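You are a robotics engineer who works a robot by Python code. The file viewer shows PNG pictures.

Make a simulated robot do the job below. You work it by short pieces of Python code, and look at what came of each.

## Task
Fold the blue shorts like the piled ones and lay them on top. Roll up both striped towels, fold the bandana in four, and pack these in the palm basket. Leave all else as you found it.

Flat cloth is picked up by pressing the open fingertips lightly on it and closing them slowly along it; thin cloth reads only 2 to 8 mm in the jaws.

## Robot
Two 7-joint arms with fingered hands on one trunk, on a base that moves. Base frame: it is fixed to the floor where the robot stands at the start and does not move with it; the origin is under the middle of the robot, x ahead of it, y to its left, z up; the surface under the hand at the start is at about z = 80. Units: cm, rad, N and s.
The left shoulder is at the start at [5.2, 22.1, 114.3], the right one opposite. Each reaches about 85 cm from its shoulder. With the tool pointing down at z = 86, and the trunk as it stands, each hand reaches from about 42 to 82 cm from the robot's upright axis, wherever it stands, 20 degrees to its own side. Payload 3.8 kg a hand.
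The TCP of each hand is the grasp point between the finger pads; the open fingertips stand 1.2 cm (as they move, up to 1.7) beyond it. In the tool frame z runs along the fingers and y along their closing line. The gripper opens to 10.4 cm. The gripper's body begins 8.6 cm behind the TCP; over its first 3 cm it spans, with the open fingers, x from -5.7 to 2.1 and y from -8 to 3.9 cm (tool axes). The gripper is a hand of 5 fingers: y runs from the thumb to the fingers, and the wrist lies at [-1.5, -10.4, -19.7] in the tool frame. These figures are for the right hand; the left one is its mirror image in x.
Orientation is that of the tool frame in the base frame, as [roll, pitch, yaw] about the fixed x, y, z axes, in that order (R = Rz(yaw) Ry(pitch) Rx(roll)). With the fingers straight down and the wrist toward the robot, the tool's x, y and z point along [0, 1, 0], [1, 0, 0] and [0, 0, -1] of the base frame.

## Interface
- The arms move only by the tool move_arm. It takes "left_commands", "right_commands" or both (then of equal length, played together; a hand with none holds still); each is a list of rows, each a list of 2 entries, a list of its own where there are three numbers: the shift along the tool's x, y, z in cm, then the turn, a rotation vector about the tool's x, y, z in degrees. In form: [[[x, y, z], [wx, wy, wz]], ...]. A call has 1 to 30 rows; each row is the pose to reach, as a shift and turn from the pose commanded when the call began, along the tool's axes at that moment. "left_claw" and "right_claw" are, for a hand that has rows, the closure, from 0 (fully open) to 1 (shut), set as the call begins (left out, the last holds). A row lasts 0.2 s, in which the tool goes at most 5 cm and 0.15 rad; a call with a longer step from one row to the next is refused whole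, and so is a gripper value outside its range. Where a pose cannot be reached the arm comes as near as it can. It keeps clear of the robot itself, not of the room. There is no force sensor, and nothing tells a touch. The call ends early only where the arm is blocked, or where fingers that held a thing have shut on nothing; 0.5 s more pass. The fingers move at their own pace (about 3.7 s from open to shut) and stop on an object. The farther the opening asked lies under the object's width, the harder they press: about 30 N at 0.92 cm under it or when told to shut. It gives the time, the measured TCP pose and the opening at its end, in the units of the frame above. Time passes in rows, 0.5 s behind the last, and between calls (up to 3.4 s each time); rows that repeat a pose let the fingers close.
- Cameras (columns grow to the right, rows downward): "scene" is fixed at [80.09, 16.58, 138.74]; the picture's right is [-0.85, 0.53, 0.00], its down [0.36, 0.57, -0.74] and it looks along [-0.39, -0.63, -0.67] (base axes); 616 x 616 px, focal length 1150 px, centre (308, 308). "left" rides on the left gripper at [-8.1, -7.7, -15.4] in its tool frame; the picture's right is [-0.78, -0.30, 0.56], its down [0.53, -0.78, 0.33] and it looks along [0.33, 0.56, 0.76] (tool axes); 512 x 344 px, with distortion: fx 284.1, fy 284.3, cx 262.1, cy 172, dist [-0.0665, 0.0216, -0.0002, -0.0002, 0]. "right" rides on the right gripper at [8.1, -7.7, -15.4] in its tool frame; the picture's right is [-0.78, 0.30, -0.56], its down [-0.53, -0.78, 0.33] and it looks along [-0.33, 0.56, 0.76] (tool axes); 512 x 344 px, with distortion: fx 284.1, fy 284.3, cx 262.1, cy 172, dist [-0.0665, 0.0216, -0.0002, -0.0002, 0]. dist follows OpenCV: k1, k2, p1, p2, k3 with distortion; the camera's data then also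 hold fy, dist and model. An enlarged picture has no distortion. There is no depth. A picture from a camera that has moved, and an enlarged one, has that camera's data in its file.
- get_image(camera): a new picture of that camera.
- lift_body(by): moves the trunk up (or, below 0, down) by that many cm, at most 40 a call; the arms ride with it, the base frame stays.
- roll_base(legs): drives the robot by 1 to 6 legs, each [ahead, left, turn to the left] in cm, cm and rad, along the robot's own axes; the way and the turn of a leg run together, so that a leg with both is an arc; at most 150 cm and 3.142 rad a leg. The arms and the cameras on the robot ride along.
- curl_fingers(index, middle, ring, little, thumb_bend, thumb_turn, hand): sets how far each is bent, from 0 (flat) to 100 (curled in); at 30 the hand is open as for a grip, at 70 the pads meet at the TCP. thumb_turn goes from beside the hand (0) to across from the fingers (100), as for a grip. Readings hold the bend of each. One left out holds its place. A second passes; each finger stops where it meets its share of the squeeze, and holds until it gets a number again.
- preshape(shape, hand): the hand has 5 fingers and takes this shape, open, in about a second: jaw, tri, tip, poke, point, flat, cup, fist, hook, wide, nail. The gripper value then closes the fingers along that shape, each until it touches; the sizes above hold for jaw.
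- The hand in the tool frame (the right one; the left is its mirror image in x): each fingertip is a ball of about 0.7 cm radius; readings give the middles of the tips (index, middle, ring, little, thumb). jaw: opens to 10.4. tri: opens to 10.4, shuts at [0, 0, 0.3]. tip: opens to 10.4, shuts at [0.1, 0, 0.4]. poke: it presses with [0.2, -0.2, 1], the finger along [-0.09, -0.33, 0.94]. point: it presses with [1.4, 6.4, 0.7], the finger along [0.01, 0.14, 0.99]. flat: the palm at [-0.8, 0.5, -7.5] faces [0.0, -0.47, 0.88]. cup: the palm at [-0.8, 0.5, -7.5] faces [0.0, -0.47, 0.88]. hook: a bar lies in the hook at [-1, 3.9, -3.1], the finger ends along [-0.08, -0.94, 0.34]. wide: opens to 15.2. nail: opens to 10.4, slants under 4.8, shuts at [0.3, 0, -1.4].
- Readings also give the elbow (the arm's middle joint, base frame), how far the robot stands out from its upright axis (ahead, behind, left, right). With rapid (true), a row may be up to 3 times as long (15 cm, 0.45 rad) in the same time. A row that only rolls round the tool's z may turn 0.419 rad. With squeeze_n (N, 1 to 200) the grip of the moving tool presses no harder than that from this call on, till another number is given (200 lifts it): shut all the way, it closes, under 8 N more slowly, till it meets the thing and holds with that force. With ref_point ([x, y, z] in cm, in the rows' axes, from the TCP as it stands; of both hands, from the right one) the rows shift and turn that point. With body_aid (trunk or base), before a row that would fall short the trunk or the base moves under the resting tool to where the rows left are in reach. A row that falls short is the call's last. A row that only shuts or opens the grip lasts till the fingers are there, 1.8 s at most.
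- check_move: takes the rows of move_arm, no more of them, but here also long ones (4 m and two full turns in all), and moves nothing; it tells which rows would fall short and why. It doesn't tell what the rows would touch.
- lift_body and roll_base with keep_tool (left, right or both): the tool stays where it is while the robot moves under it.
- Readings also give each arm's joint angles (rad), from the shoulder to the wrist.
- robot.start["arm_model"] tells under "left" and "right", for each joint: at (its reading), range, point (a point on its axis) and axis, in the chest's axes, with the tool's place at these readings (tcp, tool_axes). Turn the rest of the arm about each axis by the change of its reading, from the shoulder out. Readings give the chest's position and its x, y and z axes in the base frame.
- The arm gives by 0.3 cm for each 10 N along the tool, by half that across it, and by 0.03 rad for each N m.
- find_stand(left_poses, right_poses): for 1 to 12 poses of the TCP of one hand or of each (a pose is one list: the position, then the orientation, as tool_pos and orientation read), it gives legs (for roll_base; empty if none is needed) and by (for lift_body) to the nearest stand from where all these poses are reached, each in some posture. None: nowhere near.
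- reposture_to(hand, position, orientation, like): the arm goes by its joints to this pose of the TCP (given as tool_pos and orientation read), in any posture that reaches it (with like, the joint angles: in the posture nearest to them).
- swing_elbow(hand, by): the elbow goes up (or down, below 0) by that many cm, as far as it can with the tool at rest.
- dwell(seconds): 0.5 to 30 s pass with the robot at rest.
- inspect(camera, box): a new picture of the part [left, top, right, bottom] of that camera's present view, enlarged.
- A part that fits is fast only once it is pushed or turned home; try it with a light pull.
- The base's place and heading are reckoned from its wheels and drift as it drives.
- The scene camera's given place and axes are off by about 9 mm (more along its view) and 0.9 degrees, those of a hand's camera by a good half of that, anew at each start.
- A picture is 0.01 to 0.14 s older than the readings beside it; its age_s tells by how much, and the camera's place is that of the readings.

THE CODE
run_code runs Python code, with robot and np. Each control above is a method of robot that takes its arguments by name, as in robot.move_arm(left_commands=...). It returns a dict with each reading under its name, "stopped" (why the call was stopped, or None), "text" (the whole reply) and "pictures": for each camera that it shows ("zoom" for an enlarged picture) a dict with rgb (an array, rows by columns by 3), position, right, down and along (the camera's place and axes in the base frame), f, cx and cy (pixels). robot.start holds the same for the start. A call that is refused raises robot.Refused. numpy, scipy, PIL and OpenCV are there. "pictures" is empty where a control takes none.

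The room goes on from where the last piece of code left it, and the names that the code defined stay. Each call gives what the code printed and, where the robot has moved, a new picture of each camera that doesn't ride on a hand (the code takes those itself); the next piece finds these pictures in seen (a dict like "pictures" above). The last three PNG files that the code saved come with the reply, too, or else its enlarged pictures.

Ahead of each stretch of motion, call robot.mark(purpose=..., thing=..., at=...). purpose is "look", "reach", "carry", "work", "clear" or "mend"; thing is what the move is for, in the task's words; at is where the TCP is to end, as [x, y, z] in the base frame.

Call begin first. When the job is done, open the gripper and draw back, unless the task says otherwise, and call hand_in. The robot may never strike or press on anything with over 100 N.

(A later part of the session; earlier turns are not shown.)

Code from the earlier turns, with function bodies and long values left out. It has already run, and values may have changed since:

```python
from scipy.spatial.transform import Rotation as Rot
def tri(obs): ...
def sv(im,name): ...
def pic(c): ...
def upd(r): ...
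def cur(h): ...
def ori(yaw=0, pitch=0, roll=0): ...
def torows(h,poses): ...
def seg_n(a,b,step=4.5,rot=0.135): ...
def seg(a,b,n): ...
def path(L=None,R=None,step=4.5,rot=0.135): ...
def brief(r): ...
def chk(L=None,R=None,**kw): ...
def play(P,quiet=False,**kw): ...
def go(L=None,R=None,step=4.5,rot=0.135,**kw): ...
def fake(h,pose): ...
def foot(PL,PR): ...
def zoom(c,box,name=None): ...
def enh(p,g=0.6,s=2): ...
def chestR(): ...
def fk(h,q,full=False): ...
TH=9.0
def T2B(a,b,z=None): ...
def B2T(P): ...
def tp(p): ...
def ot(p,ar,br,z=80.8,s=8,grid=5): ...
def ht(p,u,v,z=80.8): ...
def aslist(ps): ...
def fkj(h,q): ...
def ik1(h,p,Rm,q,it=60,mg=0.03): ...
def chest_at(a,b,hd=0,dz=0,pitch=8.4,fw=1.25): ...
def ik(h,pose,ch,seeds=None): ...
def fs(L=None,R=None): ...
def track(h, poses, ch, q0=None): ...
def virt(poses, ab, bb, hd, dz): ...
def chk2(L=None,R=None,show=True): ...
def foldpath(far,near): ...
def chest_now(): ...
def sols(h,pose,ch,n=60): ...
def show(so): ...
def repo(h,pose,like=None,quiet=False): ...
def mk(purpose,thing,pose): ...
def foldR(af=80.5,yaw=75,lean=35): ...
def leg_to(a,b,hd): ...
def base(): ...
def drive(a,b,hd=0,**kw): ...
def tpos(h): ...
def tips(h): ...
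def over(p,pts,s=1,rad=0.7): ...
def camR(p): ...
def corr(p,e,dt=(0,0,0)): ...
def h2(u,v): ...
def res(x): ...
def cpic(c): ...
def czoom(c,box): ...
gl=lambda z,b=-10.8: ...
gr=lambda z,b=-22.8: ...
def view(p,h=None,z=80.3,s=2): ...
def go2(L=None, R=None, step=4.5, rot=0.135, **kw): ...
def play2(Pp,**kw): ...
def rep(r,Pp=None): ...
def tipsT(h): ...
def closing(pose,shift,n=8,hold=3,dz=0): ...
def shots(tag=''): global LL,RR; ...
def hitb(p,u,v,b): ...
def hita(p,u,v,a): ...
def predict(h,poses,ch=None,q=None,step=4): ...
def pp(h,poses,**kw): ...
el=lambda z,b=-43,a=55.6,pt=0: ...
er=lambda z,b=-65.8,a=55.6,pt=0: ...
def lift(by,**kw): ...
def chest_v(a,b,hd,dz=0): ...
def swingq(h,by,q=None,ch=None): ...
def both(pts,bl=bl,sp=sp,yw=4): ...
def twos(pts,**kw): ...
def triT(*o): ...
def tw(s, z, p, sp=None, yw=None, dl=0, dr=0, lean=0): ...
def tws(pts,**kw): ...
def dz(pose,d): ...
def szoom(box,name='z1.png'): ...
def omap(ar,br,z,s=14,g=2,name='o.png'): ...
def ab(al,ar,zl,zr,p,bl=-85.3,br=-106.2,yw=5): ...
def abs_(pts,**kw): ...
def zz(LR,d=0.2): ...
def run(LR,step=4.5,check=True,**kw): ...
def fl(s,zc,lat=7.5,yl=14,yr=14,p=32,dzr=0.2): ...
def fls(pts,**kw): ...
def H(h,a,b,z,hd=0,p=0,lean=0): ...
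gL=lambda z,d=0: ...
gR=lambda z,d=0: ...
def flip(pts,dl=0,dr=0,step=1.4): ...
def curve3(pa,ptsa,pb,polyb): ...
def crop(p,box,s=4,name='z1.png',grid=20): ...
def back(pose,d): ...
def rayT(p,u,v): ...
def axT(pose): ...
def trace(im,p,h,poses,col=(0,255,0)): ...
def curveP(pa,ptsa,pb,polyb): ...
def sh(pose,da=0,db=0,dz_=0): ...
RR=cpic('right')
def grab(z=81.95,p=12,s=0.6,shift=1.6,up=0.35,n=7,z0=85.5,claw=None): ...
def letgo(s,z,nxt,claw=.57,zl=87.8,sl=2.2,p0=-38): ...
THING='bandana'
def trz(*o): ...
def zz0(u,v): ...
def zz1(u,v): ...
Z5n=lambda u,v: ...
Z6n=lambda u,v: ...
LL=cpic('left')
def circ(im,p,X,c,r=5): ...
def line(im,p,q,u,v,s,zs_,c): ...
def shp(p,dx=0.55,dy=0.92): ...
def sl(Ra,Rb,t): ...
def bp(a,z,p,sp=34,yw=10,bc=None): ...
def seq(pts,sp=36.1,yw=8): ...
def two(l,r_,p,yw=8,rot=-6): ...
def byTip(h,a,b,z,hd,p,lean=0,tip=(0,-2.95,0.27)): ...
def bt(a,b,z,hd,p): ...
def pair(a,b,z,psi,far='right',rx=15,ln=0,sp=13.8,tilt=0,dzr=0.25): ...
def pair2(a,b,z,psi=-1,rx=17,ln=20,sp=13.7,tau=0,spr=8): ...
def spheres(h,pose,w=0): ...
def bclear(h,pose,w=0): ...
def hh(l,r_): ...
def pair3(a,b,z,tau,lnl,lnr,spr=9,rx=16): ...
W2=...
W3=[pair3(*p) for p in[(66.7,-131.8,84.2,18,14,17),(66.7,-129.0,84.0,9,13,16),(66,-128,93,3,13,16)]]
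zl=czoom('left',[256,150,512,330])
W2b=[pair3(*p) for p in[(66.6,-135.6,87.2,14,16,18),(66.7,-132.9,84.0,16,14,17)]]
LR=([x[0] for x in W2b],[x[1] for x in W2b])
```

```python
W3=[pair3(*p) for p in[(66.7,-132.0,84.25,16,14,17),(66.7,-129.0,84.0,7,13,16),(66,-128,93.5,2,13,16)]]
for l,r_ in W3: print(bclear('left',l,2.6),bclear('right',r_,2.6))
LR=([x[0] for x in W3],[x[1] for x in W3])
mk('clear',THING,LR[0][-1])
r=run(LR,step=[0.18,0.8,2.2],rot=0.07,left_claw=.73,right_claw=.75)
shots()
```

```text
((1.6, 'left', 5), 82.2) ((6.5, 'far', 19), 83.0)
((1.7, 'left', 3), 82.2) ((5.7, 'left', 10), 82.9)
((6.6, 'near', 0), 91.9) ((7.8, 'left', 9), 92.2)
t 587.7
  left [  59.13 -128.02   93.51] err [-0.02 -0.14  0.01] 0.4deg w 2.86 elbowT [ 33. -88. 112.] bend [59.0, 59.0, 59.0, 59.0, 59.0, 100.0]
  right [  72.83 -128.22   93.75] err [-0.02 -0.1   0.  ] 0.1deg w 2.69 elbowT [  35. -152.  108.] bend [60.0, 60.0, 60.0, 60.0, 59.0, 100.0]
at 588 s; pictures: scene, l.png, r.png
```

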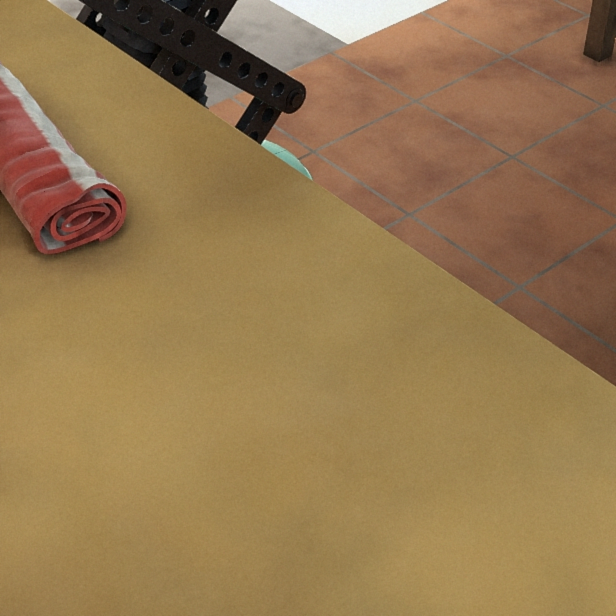

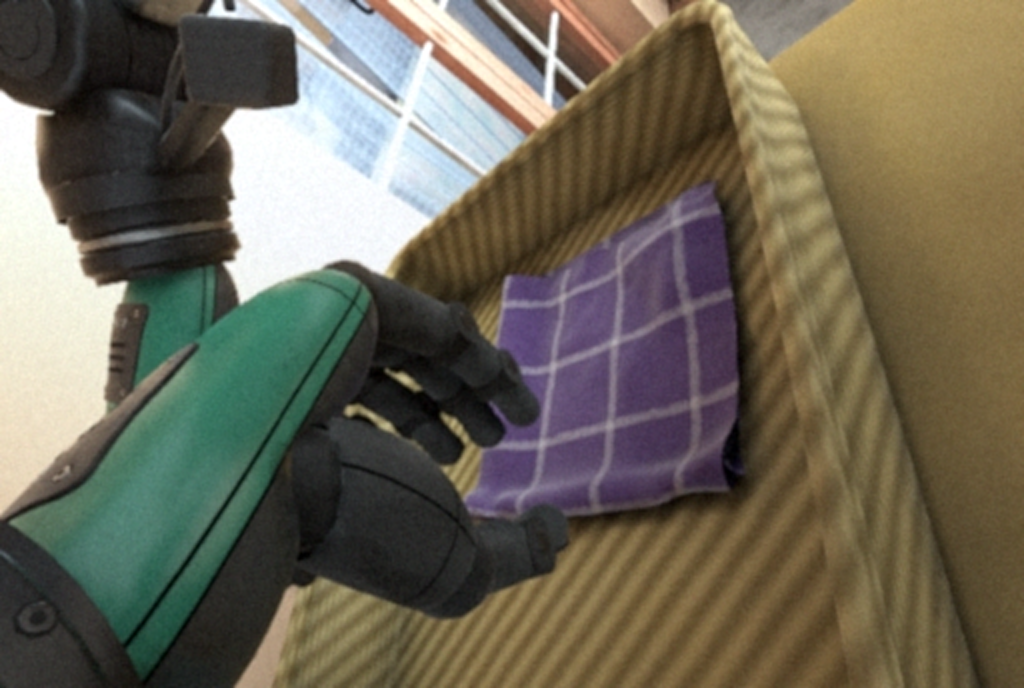

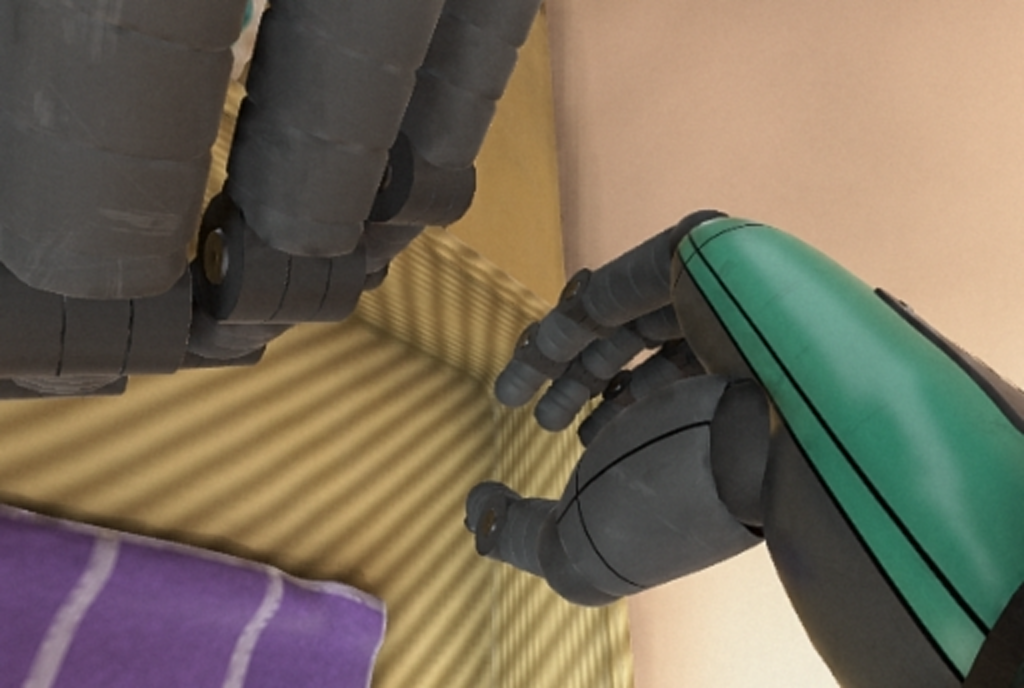

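```python
sv(ot(LL,(48,90),(-160,-114),81.8,16,2),'o.png')
print('bandana',[ht(LL,*h2(*uv),81.8).tolist() for uv in [(713,183),(505,277),(730,490),(600,513),(475,515)]])
def PL(b,z,p=-15,ln=12,a=67,hd=-88):
    P,R=H('left',a,b,z,hd,p); Rl=Rot.from_euler('z',TH,degrees=True)
    return (P,Rl*Rot.from_euler('y',-ln,degrees=True)*Rl.inv()*R)
T1=[H('left',58,-112,98,-40,22),H('left',58.5,-96.5,93,0,25),H('left',61,-96.5,83.3,0,25),H('left',60,-97,98,-5,10),H('left',63,-112,100,-50,-5),PL(-129,97),PL(-128.5,88),PL(-124.5,84.3),PL(-124.5,97)]
R1=[H('left',52,-100,99,-40,15),H('left',44,-75.5,93,-9,25),H('left',46.3,-75.5,83.3,-9,25),H('left',48,-78,98,-12,10),H('left',58,-105,100,-50,-5),PL(-136,97),PL(-136,89),PL(-132,85),PL(-132,97)]
chk2(T1,None)
for q,e,ok in predict('left',T1+R1): print(np.round(q,2),e,ok)
for ps in T1[-3:]+R1[-3:]: print(bclear('left',ps,6))
Rr=H('right',54,-150,104,70,8); pp('right',[Rr])
```

```text
bandana [[55.8, -150.0, 81.8], [76.4, -154.6, 81.8], [57.9, -130.4, 81.8], [65.7, -130.9, 81.8], [77.1, -133.1, 81.8]]
every row is in reach
[ 1.51  1.12 -1.49  2.    1.14 -0.53  0.38] [ 23. -76. 114.] True
[ 1.23  1.34 -1.4   2.14  0.27 -0.83  1.34] [ 17. -74. 113.] True
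[ 1.08  1.17 -1.45  1.89 -0.02 -0.72  1.54] [ 19. -76. 109.] True
[ 1.52  1.23 -1.41  1.96  0.96 -0.97  0.81] [ 20. -75. 115.] True
[ 1.64  0.68 -1.38  1.4   1.59 -1.17 -0.16] [ 32. -85. 116.] True
[ 1.68 -0.04 -1.43  0.66  1.61 -1.24 -0.91] [  37. -105.  116.] True
[ 1.53 -0.04 -1.47  0.63  1.58 -1.1  -0.96] [  36. -105.  112.] True
[ 1.47  0.08 -1.48  0.73  1.57 -1.05 -0.98] [  36. -102.  110.] True
[ 1.66  0.13 -1.43  0.84  1.62 -1.24 -0.89] [  37. -101.  116.] True
[ 1.41  1.49 -1.31  2.11  1.64 -0.66 -0.12] [ 13. -72. 116.] True
[ 1.59  2.09 -1.82  2.07  2.15 -0.23 -0.76] [ -4. -74. 117.] True
[ 2.07  1.98 -2.41  1.87  2.29 -0.15 -1.09] [ -1. -74. 111.] True
[ 0.99  1.93 -1.05  1.99  1.86 -0.53 -0.18] [  3. -73. 123.] True
[ 1.25  0.85 -0.87  1.66  1.42 -1.39 -0.2 ] [ 27. -81. 109.] True
[ 1.7  -0.37 -1.4   0.21  1.62 -1.21 -1.02] [  34. -115.  117.] False
[ 1.58 -0.37 -1.54  0.21  1.7  -1.07 -1.06] [  34. -115.  114.] False
[ 1.51 -0.32 -1.53  0.19  1.7  -1.05 -1.14] [  34. -113.  112.] False
[ 1.71 -0.19 -1.5   0.44  1.71 -1.21 -0.97] [  36. -110.  117.] True
((5.3, 'left', 1), 85.7)
((1.2, 'left', 1), 82.0)
((7.7, 'left', 0), 94.7)
((12.8, 'near', 11), 86.7)
((8.7, 'left', 1), 82.7)
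((11.9, 'left', 0), 94.7)
right [([21, -171, 110], True)] q [ 1.11  1.09 -0.65  1.62  1.89 -1.42 -0.8 ]
at 588 s; pictures: scene, o.png
```

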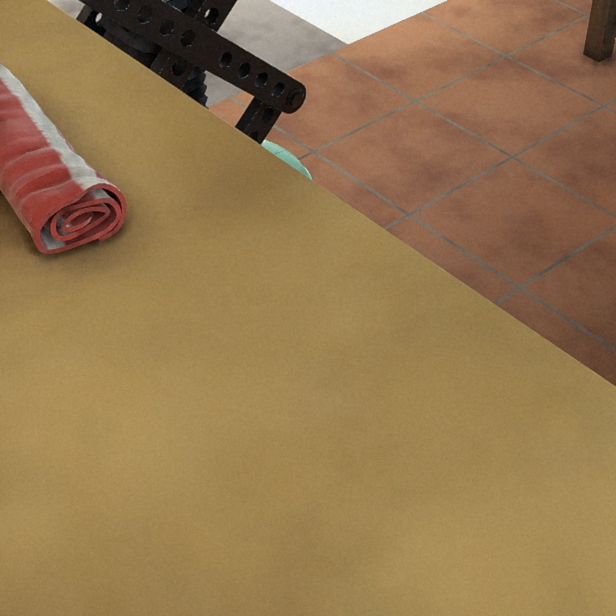

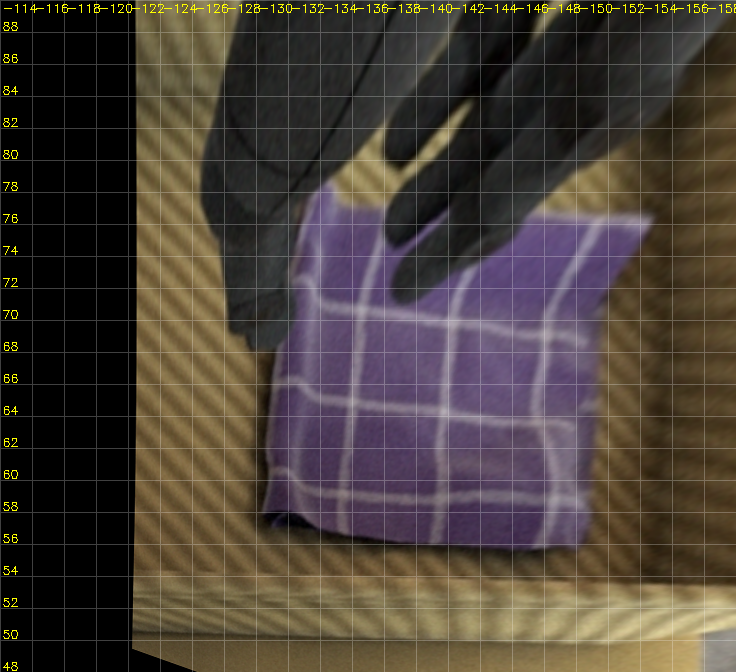

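```python
LN=14
def GL(a,b,z,hd,p): return H('left',a,b,z,hd,p,LN)
T1=[GL(58,-113,97.5,-42,15),GL(59,-96.5,92,0,10),GL(61,-96.5,82.6,0,9),GL(60,-97,98,-5,0),GL(63,-112,100,-50,-8),GL(67,-128,97,-88,-14),GL(67,-127.5,88,-88,-14),GL(67,-124,84,-88,-14),GL(67,-124,97,-88,-5)]
R1=[GL(55,-102,99,-45,10),GL(44,-75.5,92,-9,10),GL(46.3,-75.5,82.6,-9,9),GL(48,-78,98,-12,0),GL(58,-105,100,-50,-5),GL(66.5,-134.5,97,-86,-6),GL(66.5,-134.5,89,-86,-6),GL(66.5,-131,85,-86,-6),GL(66,-131,97,-86,0)]
for q,e,ok in predict('left',T1+R1): print(np.round(q,2),e,ok)
for ps in T1[-3:]+R1[-3:]: print(bclear('left',ps,6))
chk2(T1+R1[-4:],None)
```

```text
[ 1.59  1.   -1.55  2.05  0.85 -0.8   0.55] [ 26. -78. 115.] True
[ 1.49  1.12 -1.56  2.01  0.58 -1.18  1.06] [ 23. -76. 114.] True
[ 1.36  1.   -1.64  1.8   0.43 -1.04  1.16] [ 25. -78. 110.] True
[ 1.66  1.05 -1.5   1.87  0.96 -1.28  0.73] [ 25. -77. 116.] True
[ 1.7   0.68 -1.46  1.54  1.36 -1.17 -0.07] [ 32. -85. 117.] True
[ 1.66  0.03 -1.42  0.75  1.61 -1.23 -0.95] [  37. -103.  116.] True
[ 1.52  0.03 -1.46  0.72  1.57 -1.09 -1.  ] [  37. -103.  112.] True
[ 1.46  0.12 -1.47  0.78  1.56 -1.04 -1.04] [  36. -101.  110.] True
[ 1.59  0.26 -1.35  0.98  1.67 -1.15 -0.98] [ 37. -97. 114.] True
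[ 1.48  1.32 -1.35  2.11  1.27 -0.8   0.04] [ 18. -74. 115.] True
[ 1.35  2.   -1.55  2.18  1.01 -0.48  0.34] [ -1. -73. 120.] True
[ 1.42  1.78 -1.84  2.    0.57 -0.38  0.71] [  4. -72. 117.] True
[ 1.46  1.77 -1.33  2.07  1.3  -0.94  0.12] [  5. -72. 118.] True
[ 1.55  0.99 -1.29  1.84  1.35 -1.17 -0.11] [ 26. -78. 115.] True
[ 1.61 -0.08 -1.3   0.68  1.54 -1.14 -0.9 ] [  36. -107.  115.] True
[ 1.48 -0.11 -1.33  0.62  1.52 -1.02 -0.97] [  36. -107.  111.] True
[ 1.41  0.   -1.35  0.72  1.51 -0.98 -1.  ] [  36. -104.  109.] True
[ 1.53  0.14 -1.26  0.96  1.57 -1.09 -0.86] [  37. -100.  113.] True
((4.3, 'left', 1), 85.7)
((0.6, 'left', 1), 81.7)
((7.0, 'left', 0), 95.3)
((10.9, 'left', 1), 87.2)
((6.9, 'left', 2), 83.2)
((10.5, 'left', 0), 95.6)
left hand would fall short: row 10 (row 10: the arm would meet the other arm; short by 2.2 cm and 0.0 rad; another posture of the arm reaches the last pose; with body_aid the robot looks for a place from which the rows are in reach)
at 588 s; pictures: scene
```

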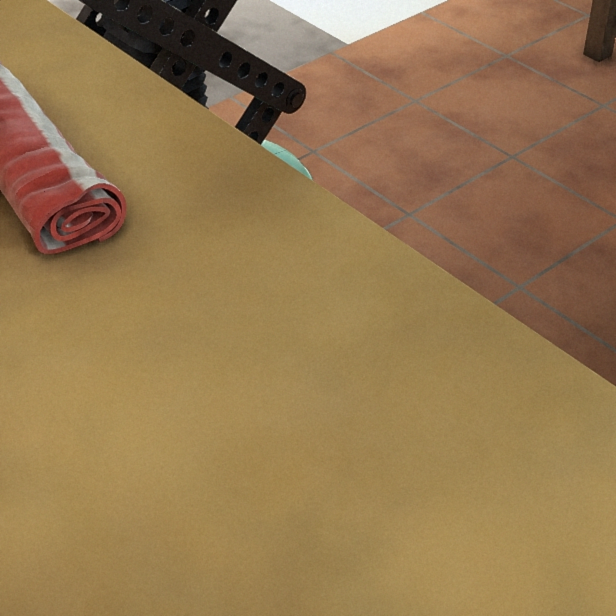

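```python
THING='teal striped towel'
Lw=[GL(58.5,-118,97.5,-55,13),GL(58,-104,96.5,-18,11),GL(58.5,-96.5,92,0,10)]
Rw=[H('right',67,-139,99,70,6),H('right',55,-144,102,62,5),H('right',45,-144,102,55,5)]
mk('reach',THING,T2B(61,-96.5,82.6))
r=run((Lw,Rw),step=3.0,rot=0.11,left_claw=.04)
shots(); sv(view(LL,'left',82),'l.png')
```

```text
t 591.2
  left [ 58.44 -96.54  92.07] err [-0.06 -0.04  0.07] 0.2deg w 9.66 elbowT [ 22. -76. 114.] bend [32.0, 31.0, 32.0, 32.0, 33.0, 97.0]
  right [  44.95 -144.12  102.02] err [-0.05 -0.12  0.02] 0.5deg w 2.69 elbowT [  13. -174.  115.] bend [60.0, 60.0, 60.0, 60.0, 59.0, 100.0]
at 591 s; pictures: scene, r.png, l.png
```

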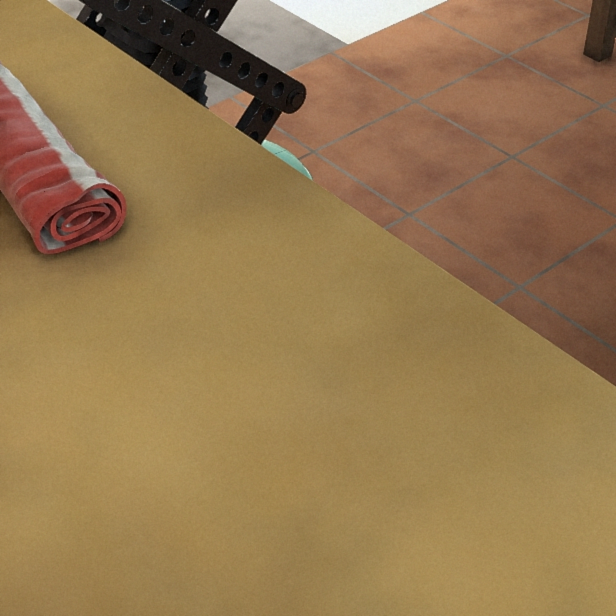

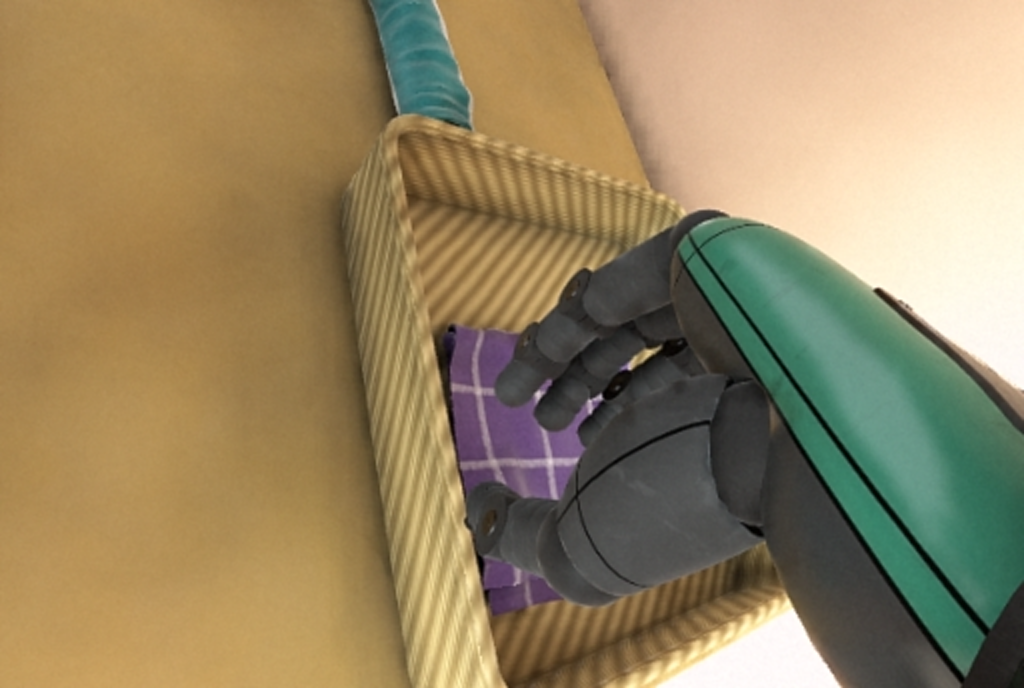

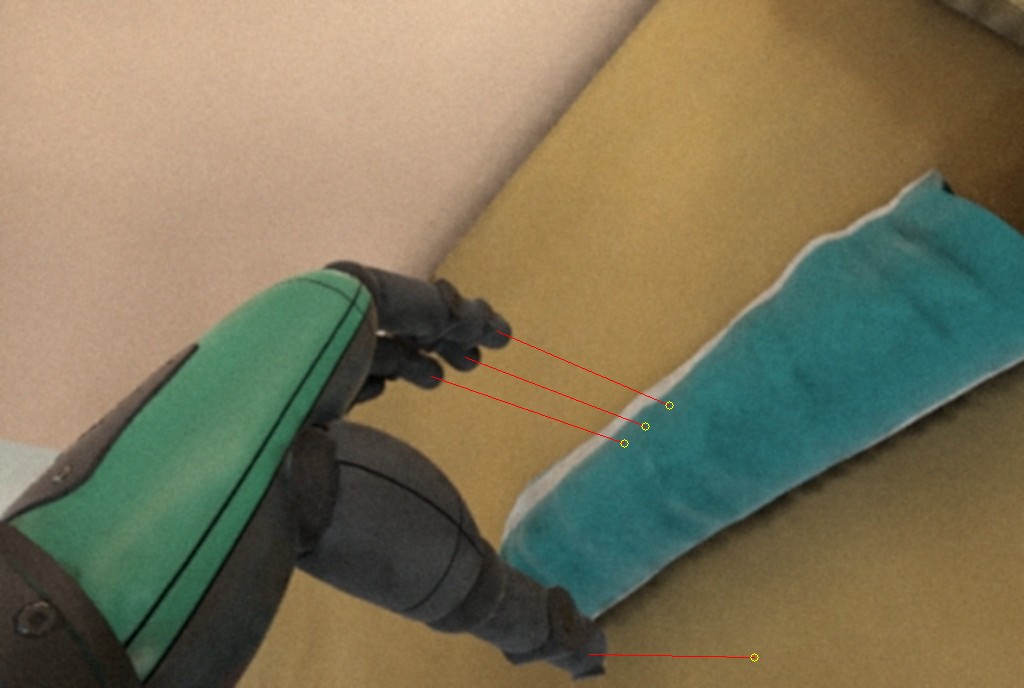

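```python
shots()
sv(ot(LL,(48,74),(-116,-76),83,22,2),'o.png')
print('near side',[ht(LL,*h2(*uv),81.8).tolist() for uv in [(600,612),(720,530),(850,455),(1020,360)]])
print('far side',[ht(LL,*h2(*uv),83.8).tolist() for uv in [(505,530),(560,455),(680,365),(800,255),(935,172)]])
print('right cam near',[ht(RR,*h2(*uv),82).tolist() for uv in [(368,2),(385,60),(398,112)]],'far',[ht(RR,*h2(*uv),83.5).tolist() for uv in [(437,2),(458,60),(473,110)]])
zr=czoom('right',[150,0,270,80]); sv(enh(zr,0.7,2),'z2.png')
```

```text
near side [[57.0, -89.3, 81.8], [57.7, -97.0, 81.8], [57.7, -103.2, 81.8], [57.6, -109.3, 81.8]]
far side [[62.6, -85.6, 83.8], [64.5, -90.9, 83.8], [64.3, -99.3, 83.8], [64.9, -106.2, 83.8], [64.0, -111.4, 83.8]]
right cam near [[56.2, -94.7, 82.0], [56.7, -102.3, 82.0], [56.9, -108.6, 82.0]] far [[63.7, -92.3, 83.5], [64.4, -100.5, 83.5], [64.6, -107.1, 83.5]]
at 591 s; pictures: r.png, o.png, z2.png
```

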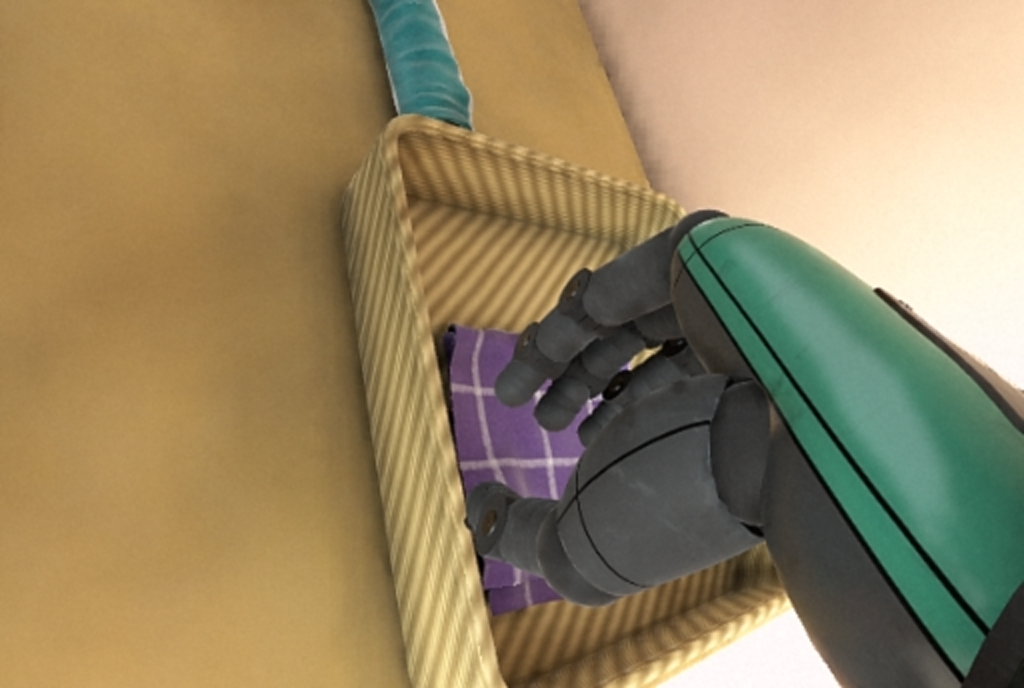

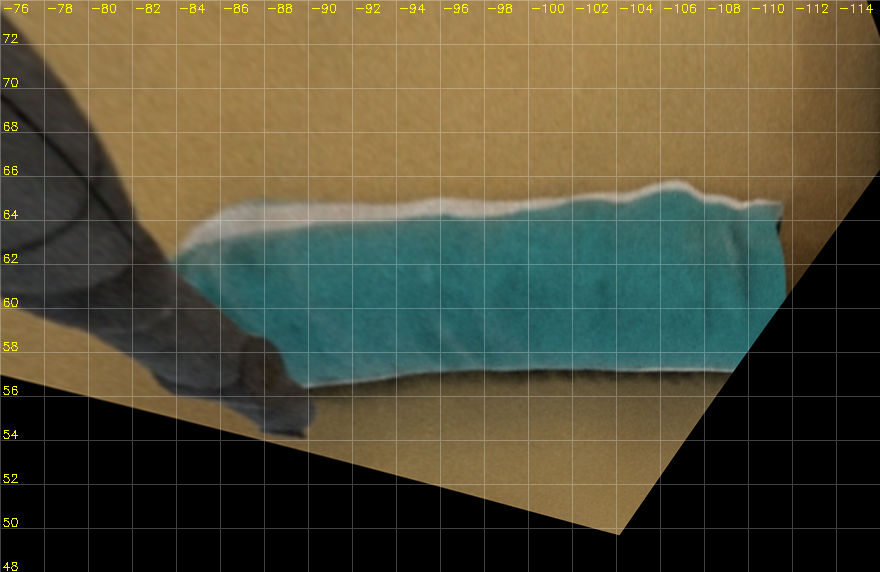

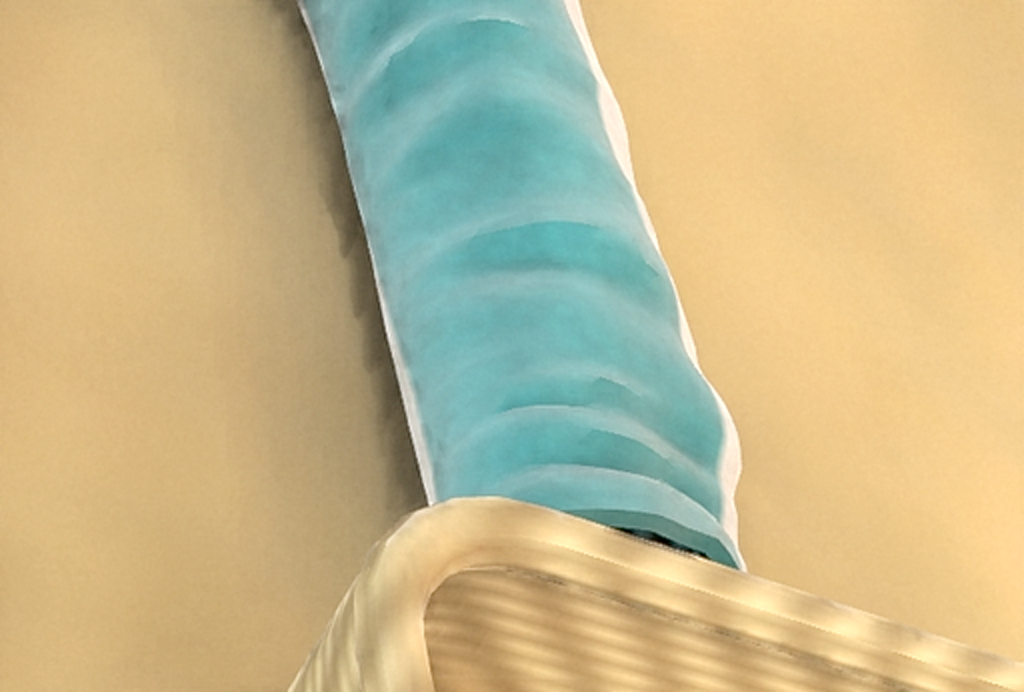

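```python
Gt=GL(60.8,-98.5,82.7,1.5,8)
mk('reach',THING,Gt)
run(([GL(60.7,-98.7,87,1.5,8),Gt],None),step=[1.8,1.3])
r=play2({'left':closing(Gt,0,10,4,0.5)},left_claw=.76,squeeze_n=9)
shots(); print(tipsT('left'))
```

```text
t 593.1
  left [ 60.79 -98.61  82.72] err [-0.01 -0.11  0.02] 0.2deg w 9.66 elbowT [ 26. -79. 110.] bend [32.0, 31.0, 32.0, 32.0, 33.0, 97.0]
  right [  45.03 -144.13  101.93] err [ 0.03 -0.13 -0.07] 0.3deg w 2.69 elbowT [  13. -174.  114.] bend [60.0, 60.0, 60.0, 60.0, 59.0, 100.0]
t 597.5
  left [ 60.8  -98.65  83.23] err [-0.   -0.15  0.03] 0.2deg w 2.06 elbowT [ 26. -79. 110.] bend [62.0, 62.0, 66.0, 68.0, 61.0, 100.0]
  right [  45.02 -144.13  101.94] err [ 0.02 -0.13 -0.06] 0.4deg w 2.69 elbowT [  13. -174.  114.] bend [60.0, 60.0, 60.0, 60.0, 59.0, 100.0]
[[ 62.61 -99.06  82.91]
 [ 62.6  -97.44  83.4 ]
 [ 61.82 -95.85  83.99]
 [ 61.59 -94.75  85.59]
 [ 58.67 -98.62  82.73]]
at 598 s; pictures: scene, l.png, r.png
```

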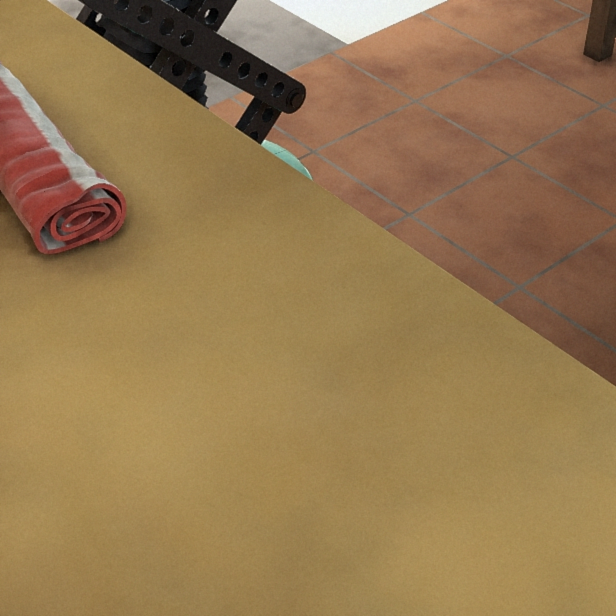

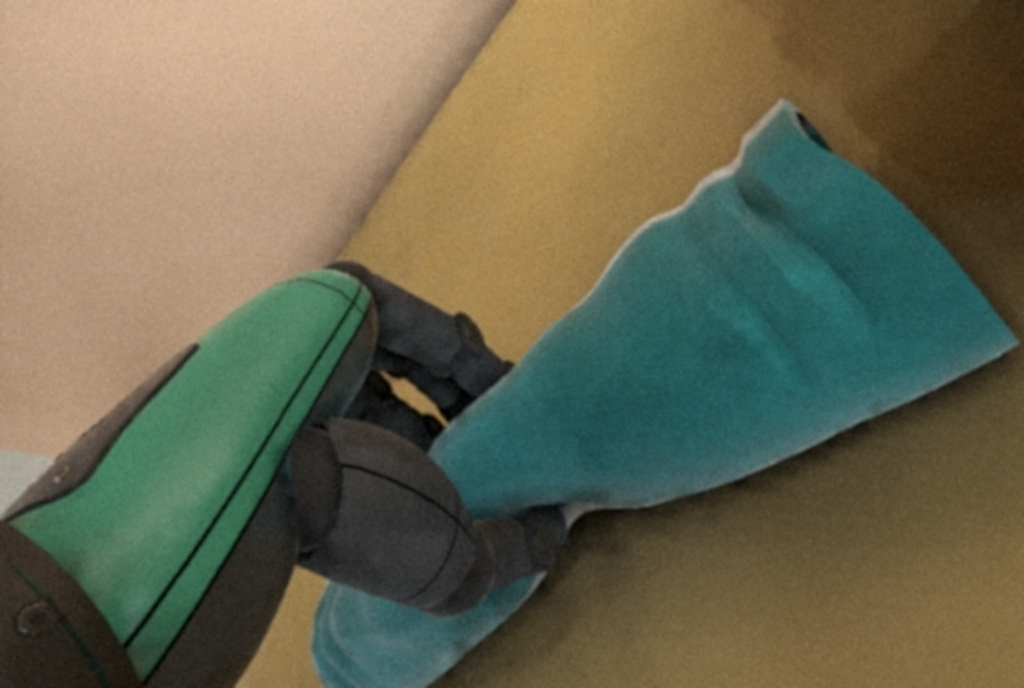

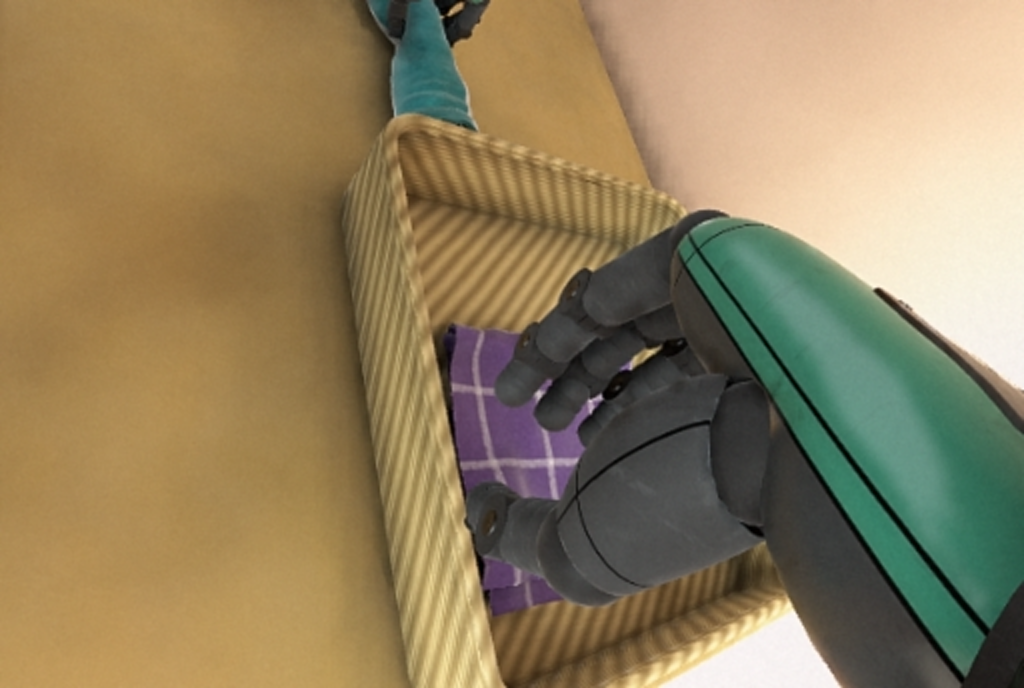

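```python
mk('carry',THING,T2B(67,-124,84))
r=run(([GL(60.8,-98.5,84.2,1.5,6),GL(60.8,-98.5,90,0,-4),GL(61,-100,97,-10,-12)],None),step=[0.35,1.4,1.8],rot=0.07,left_claw=.86,squeeze_n=9)
shots(); zr=czoom('right',[120,0,330,110]); sv(enh(zr,0.7,2),'z2.png')
```

```text
t 600.4
  left [  60.98 -100.16   97.05] err [-0.02 -0.16  0.05] 0.3deg w 1.29 elbowT [ 29. -81. 116.] bend [64.0, 64.0, 69.0, 70.0, 66.0, 100.0]
  right [  45.01 -144.14  101.94] err [ 0.01 -0.14 -0.06] 0.3deg w 2.69 elbowT [  13. -174.  114.] bend [60.0, 60.0, 60.0, 60.0, 59.0, 100.0]
at 602 s; pictures: scene, l.png, r.png, z2.png
```

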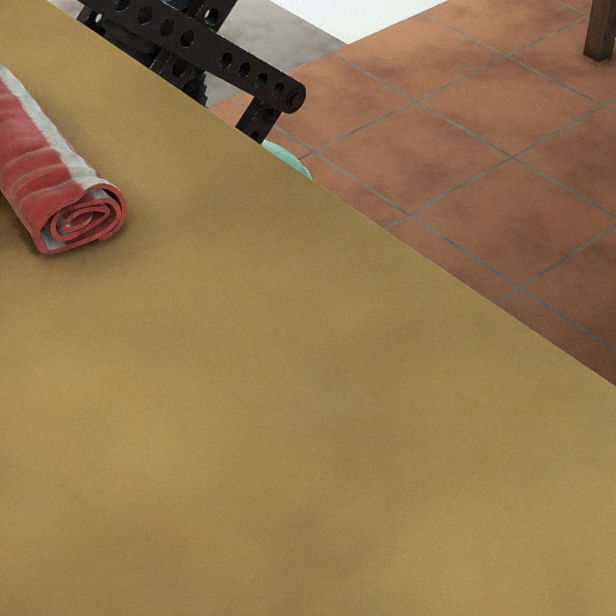

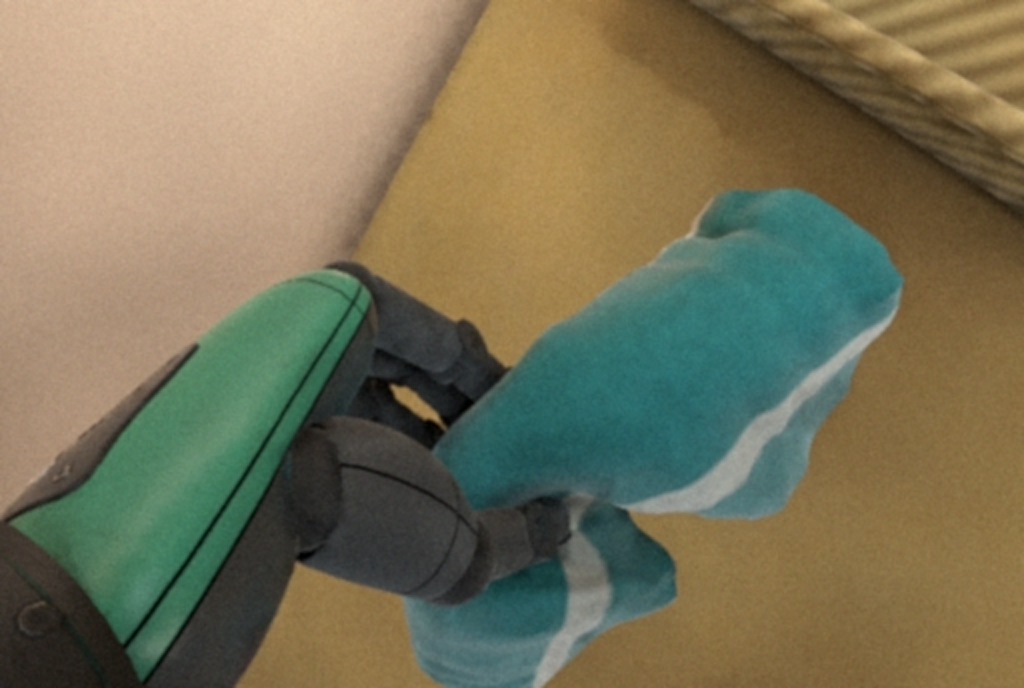

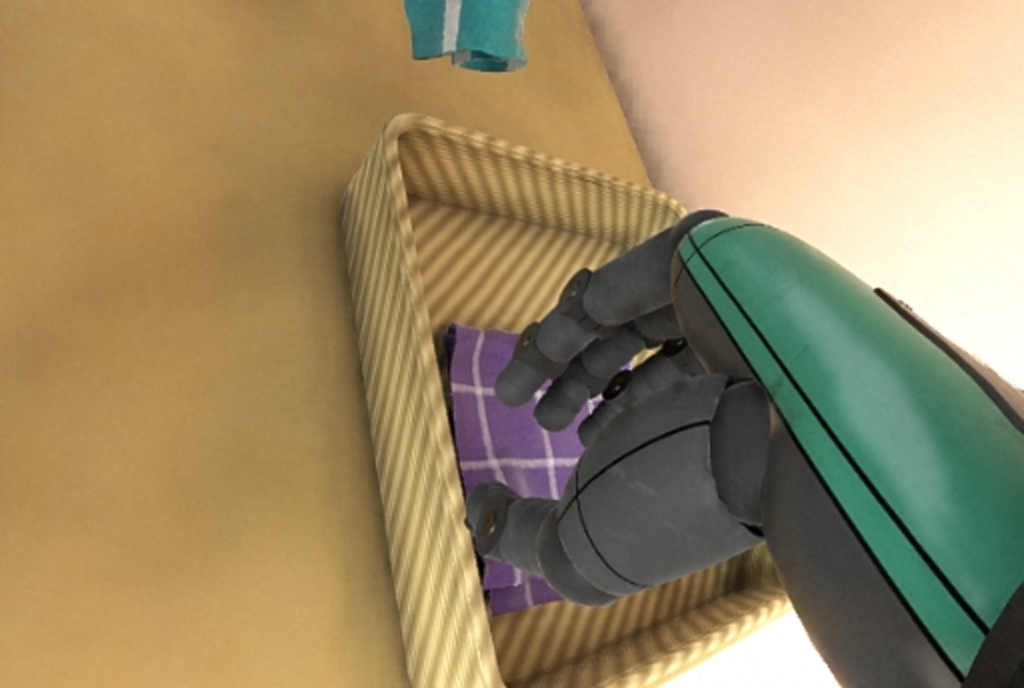

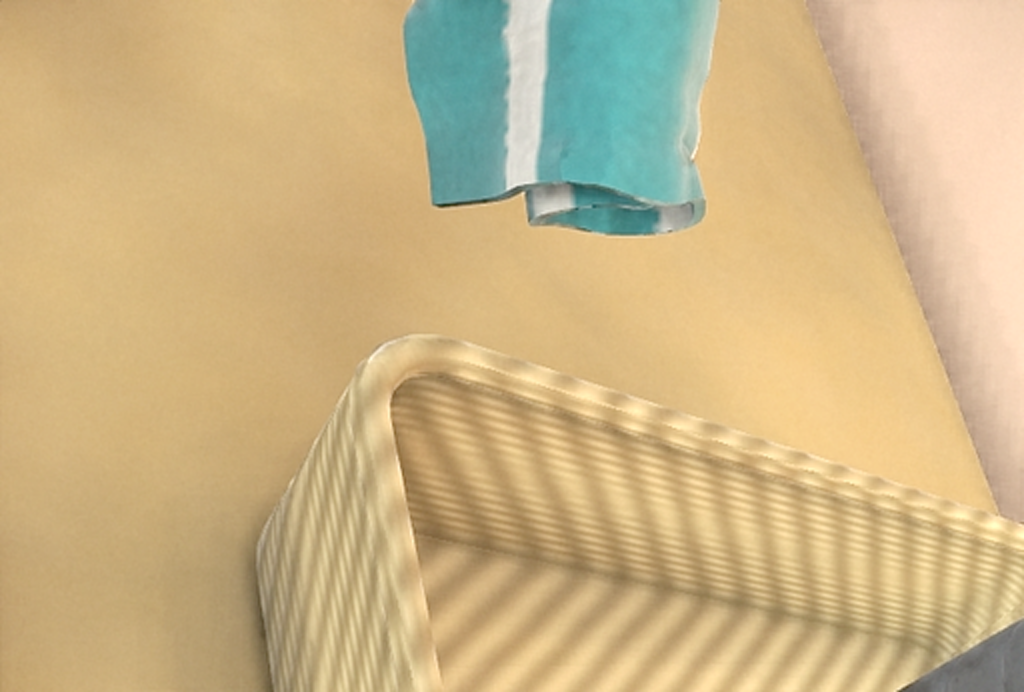

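```python
shots(); zr=czoom('right',[180,0,290,60]); sv(enh(zr,0.7,2),'z2.png'); zl=czoom('left',[290,80,470,280]); sv(enh(zl,0.7,2),'z3.png')
```

```text
at 602 s; pictures: r.png, z2.png, z3.png
```

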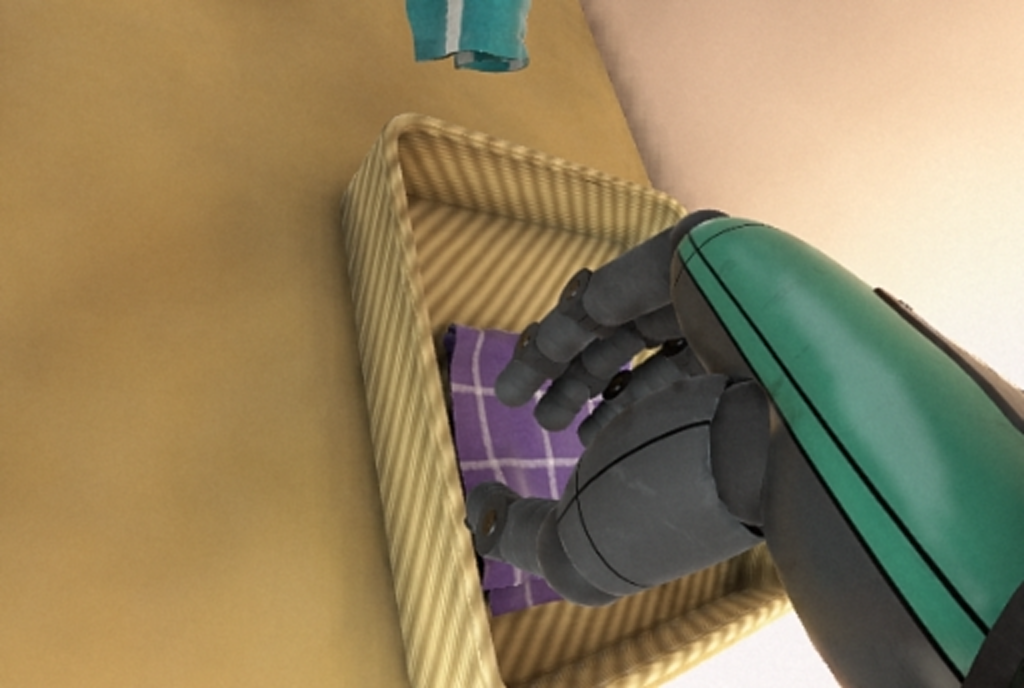

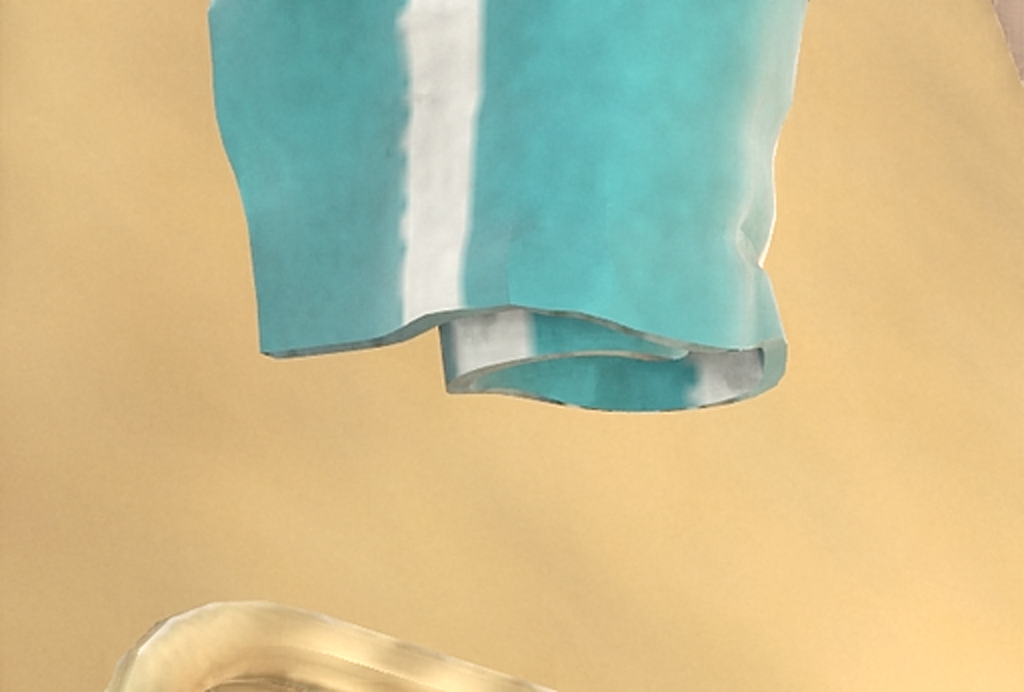

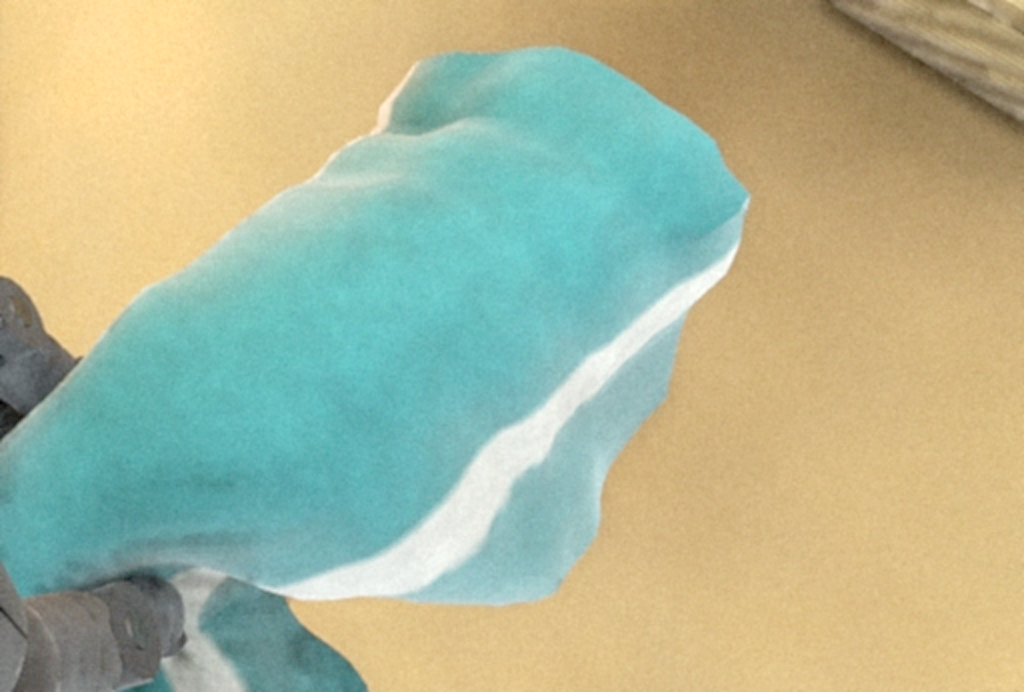

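```python
for nm,a_,b_ in [('stripe end',(738,255),(432,315)),('ridge',(748,200),(512,307)),('flap corner',(665,398),(262,353)),('front',(420,62),(785,350))]:
    X,e=triT((zl,*a_),(zr,*b_)); P,R=cur('left'); print(nm,X,e,'rel',(X-B2T(P)).round(1))
print('flap edge'); curve3(zl,[(600,520),(555,595)],zr,[(262,353),(245,200),(215,100),(208,10)])
```

```text
stripe end [  57.3  -110.69   90.92] [0.37 0.37] rel [ -3.7 -10.5  -6.1]
ridge [  57.75 -111.56   92.25] [0.23 0.23] rel [ -3.2 -11.4  -4.8]
flap corner [  56.83 -107.33   86.55] [0.28 0.28] rel [ -4.2  -7.2 -10.5]
front [  63.95 -110.11   92.64] [0.29 0.29] rel [ 3.  -9.9 -4.4]
flap edge
(600, 520) -> [240. 183.] [  55.9 -104.8   87.9] 0.0
(555, 595) -> [212.  66.] [  55.3 -103.1   88.8] 0.0
at 602 s; pictures: none, as the robot has not moved
```

```python
Wc=[GL(62,-104,102,-22,-12),GL(65,-117,102.8,-55,-12),GL(67,-128,101.5,-84,-12),GL(67.3,-130.5,97,-89,-12),GL(67.3,-130.8,93,-89,-12)]
Ws=[GL(67.3,-129.8,91.2,-89,-12),GL(67.3,-125.2,88.3,-89,-12),GL(67.3,-123.8,85.6,-89,-12),GL(67.3,-123.7,84.0,-89,-12)]
chk2(Wc+Ws,None); print([bclear('left',p,2) for p in Ws])
r=run((Wc,None),step=[2.2,2.6,2.6,1.8,1.3],rot=0.1)
shots(); zr=czoom('right',[180,40,350,190]); sv(enh(zr,0.7,2),'z2.png')
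```

```text
every row is in reach
[((8.8, 'left', 1), 89.5), ((3.4, 'left', 1), 86.6), ((1.8, 'left', 2), 83.9), ((1.0, 'left', 2), 82.3)]
t 607.2
  left [  67.32 -130.93   92.99] err [ 0.02 -0.13 -0.01] 0.3deg w 1.24 elbowT [  36. -107.  114.] bend [63.0, 65.0, 69.0, 70.0, 66.0, 100.0]
  right [  45.04 -144.14  101.93] err [ 0.04 -0.14 -0.07] 0.3deg w 2.69 elbowT [  13. -174.  114.] bend [60.0, 60.0, 60.0, 60.0, 59.0, 100.0]
at 609 s; pictures: scene, l.png, r.png, z2.png
```

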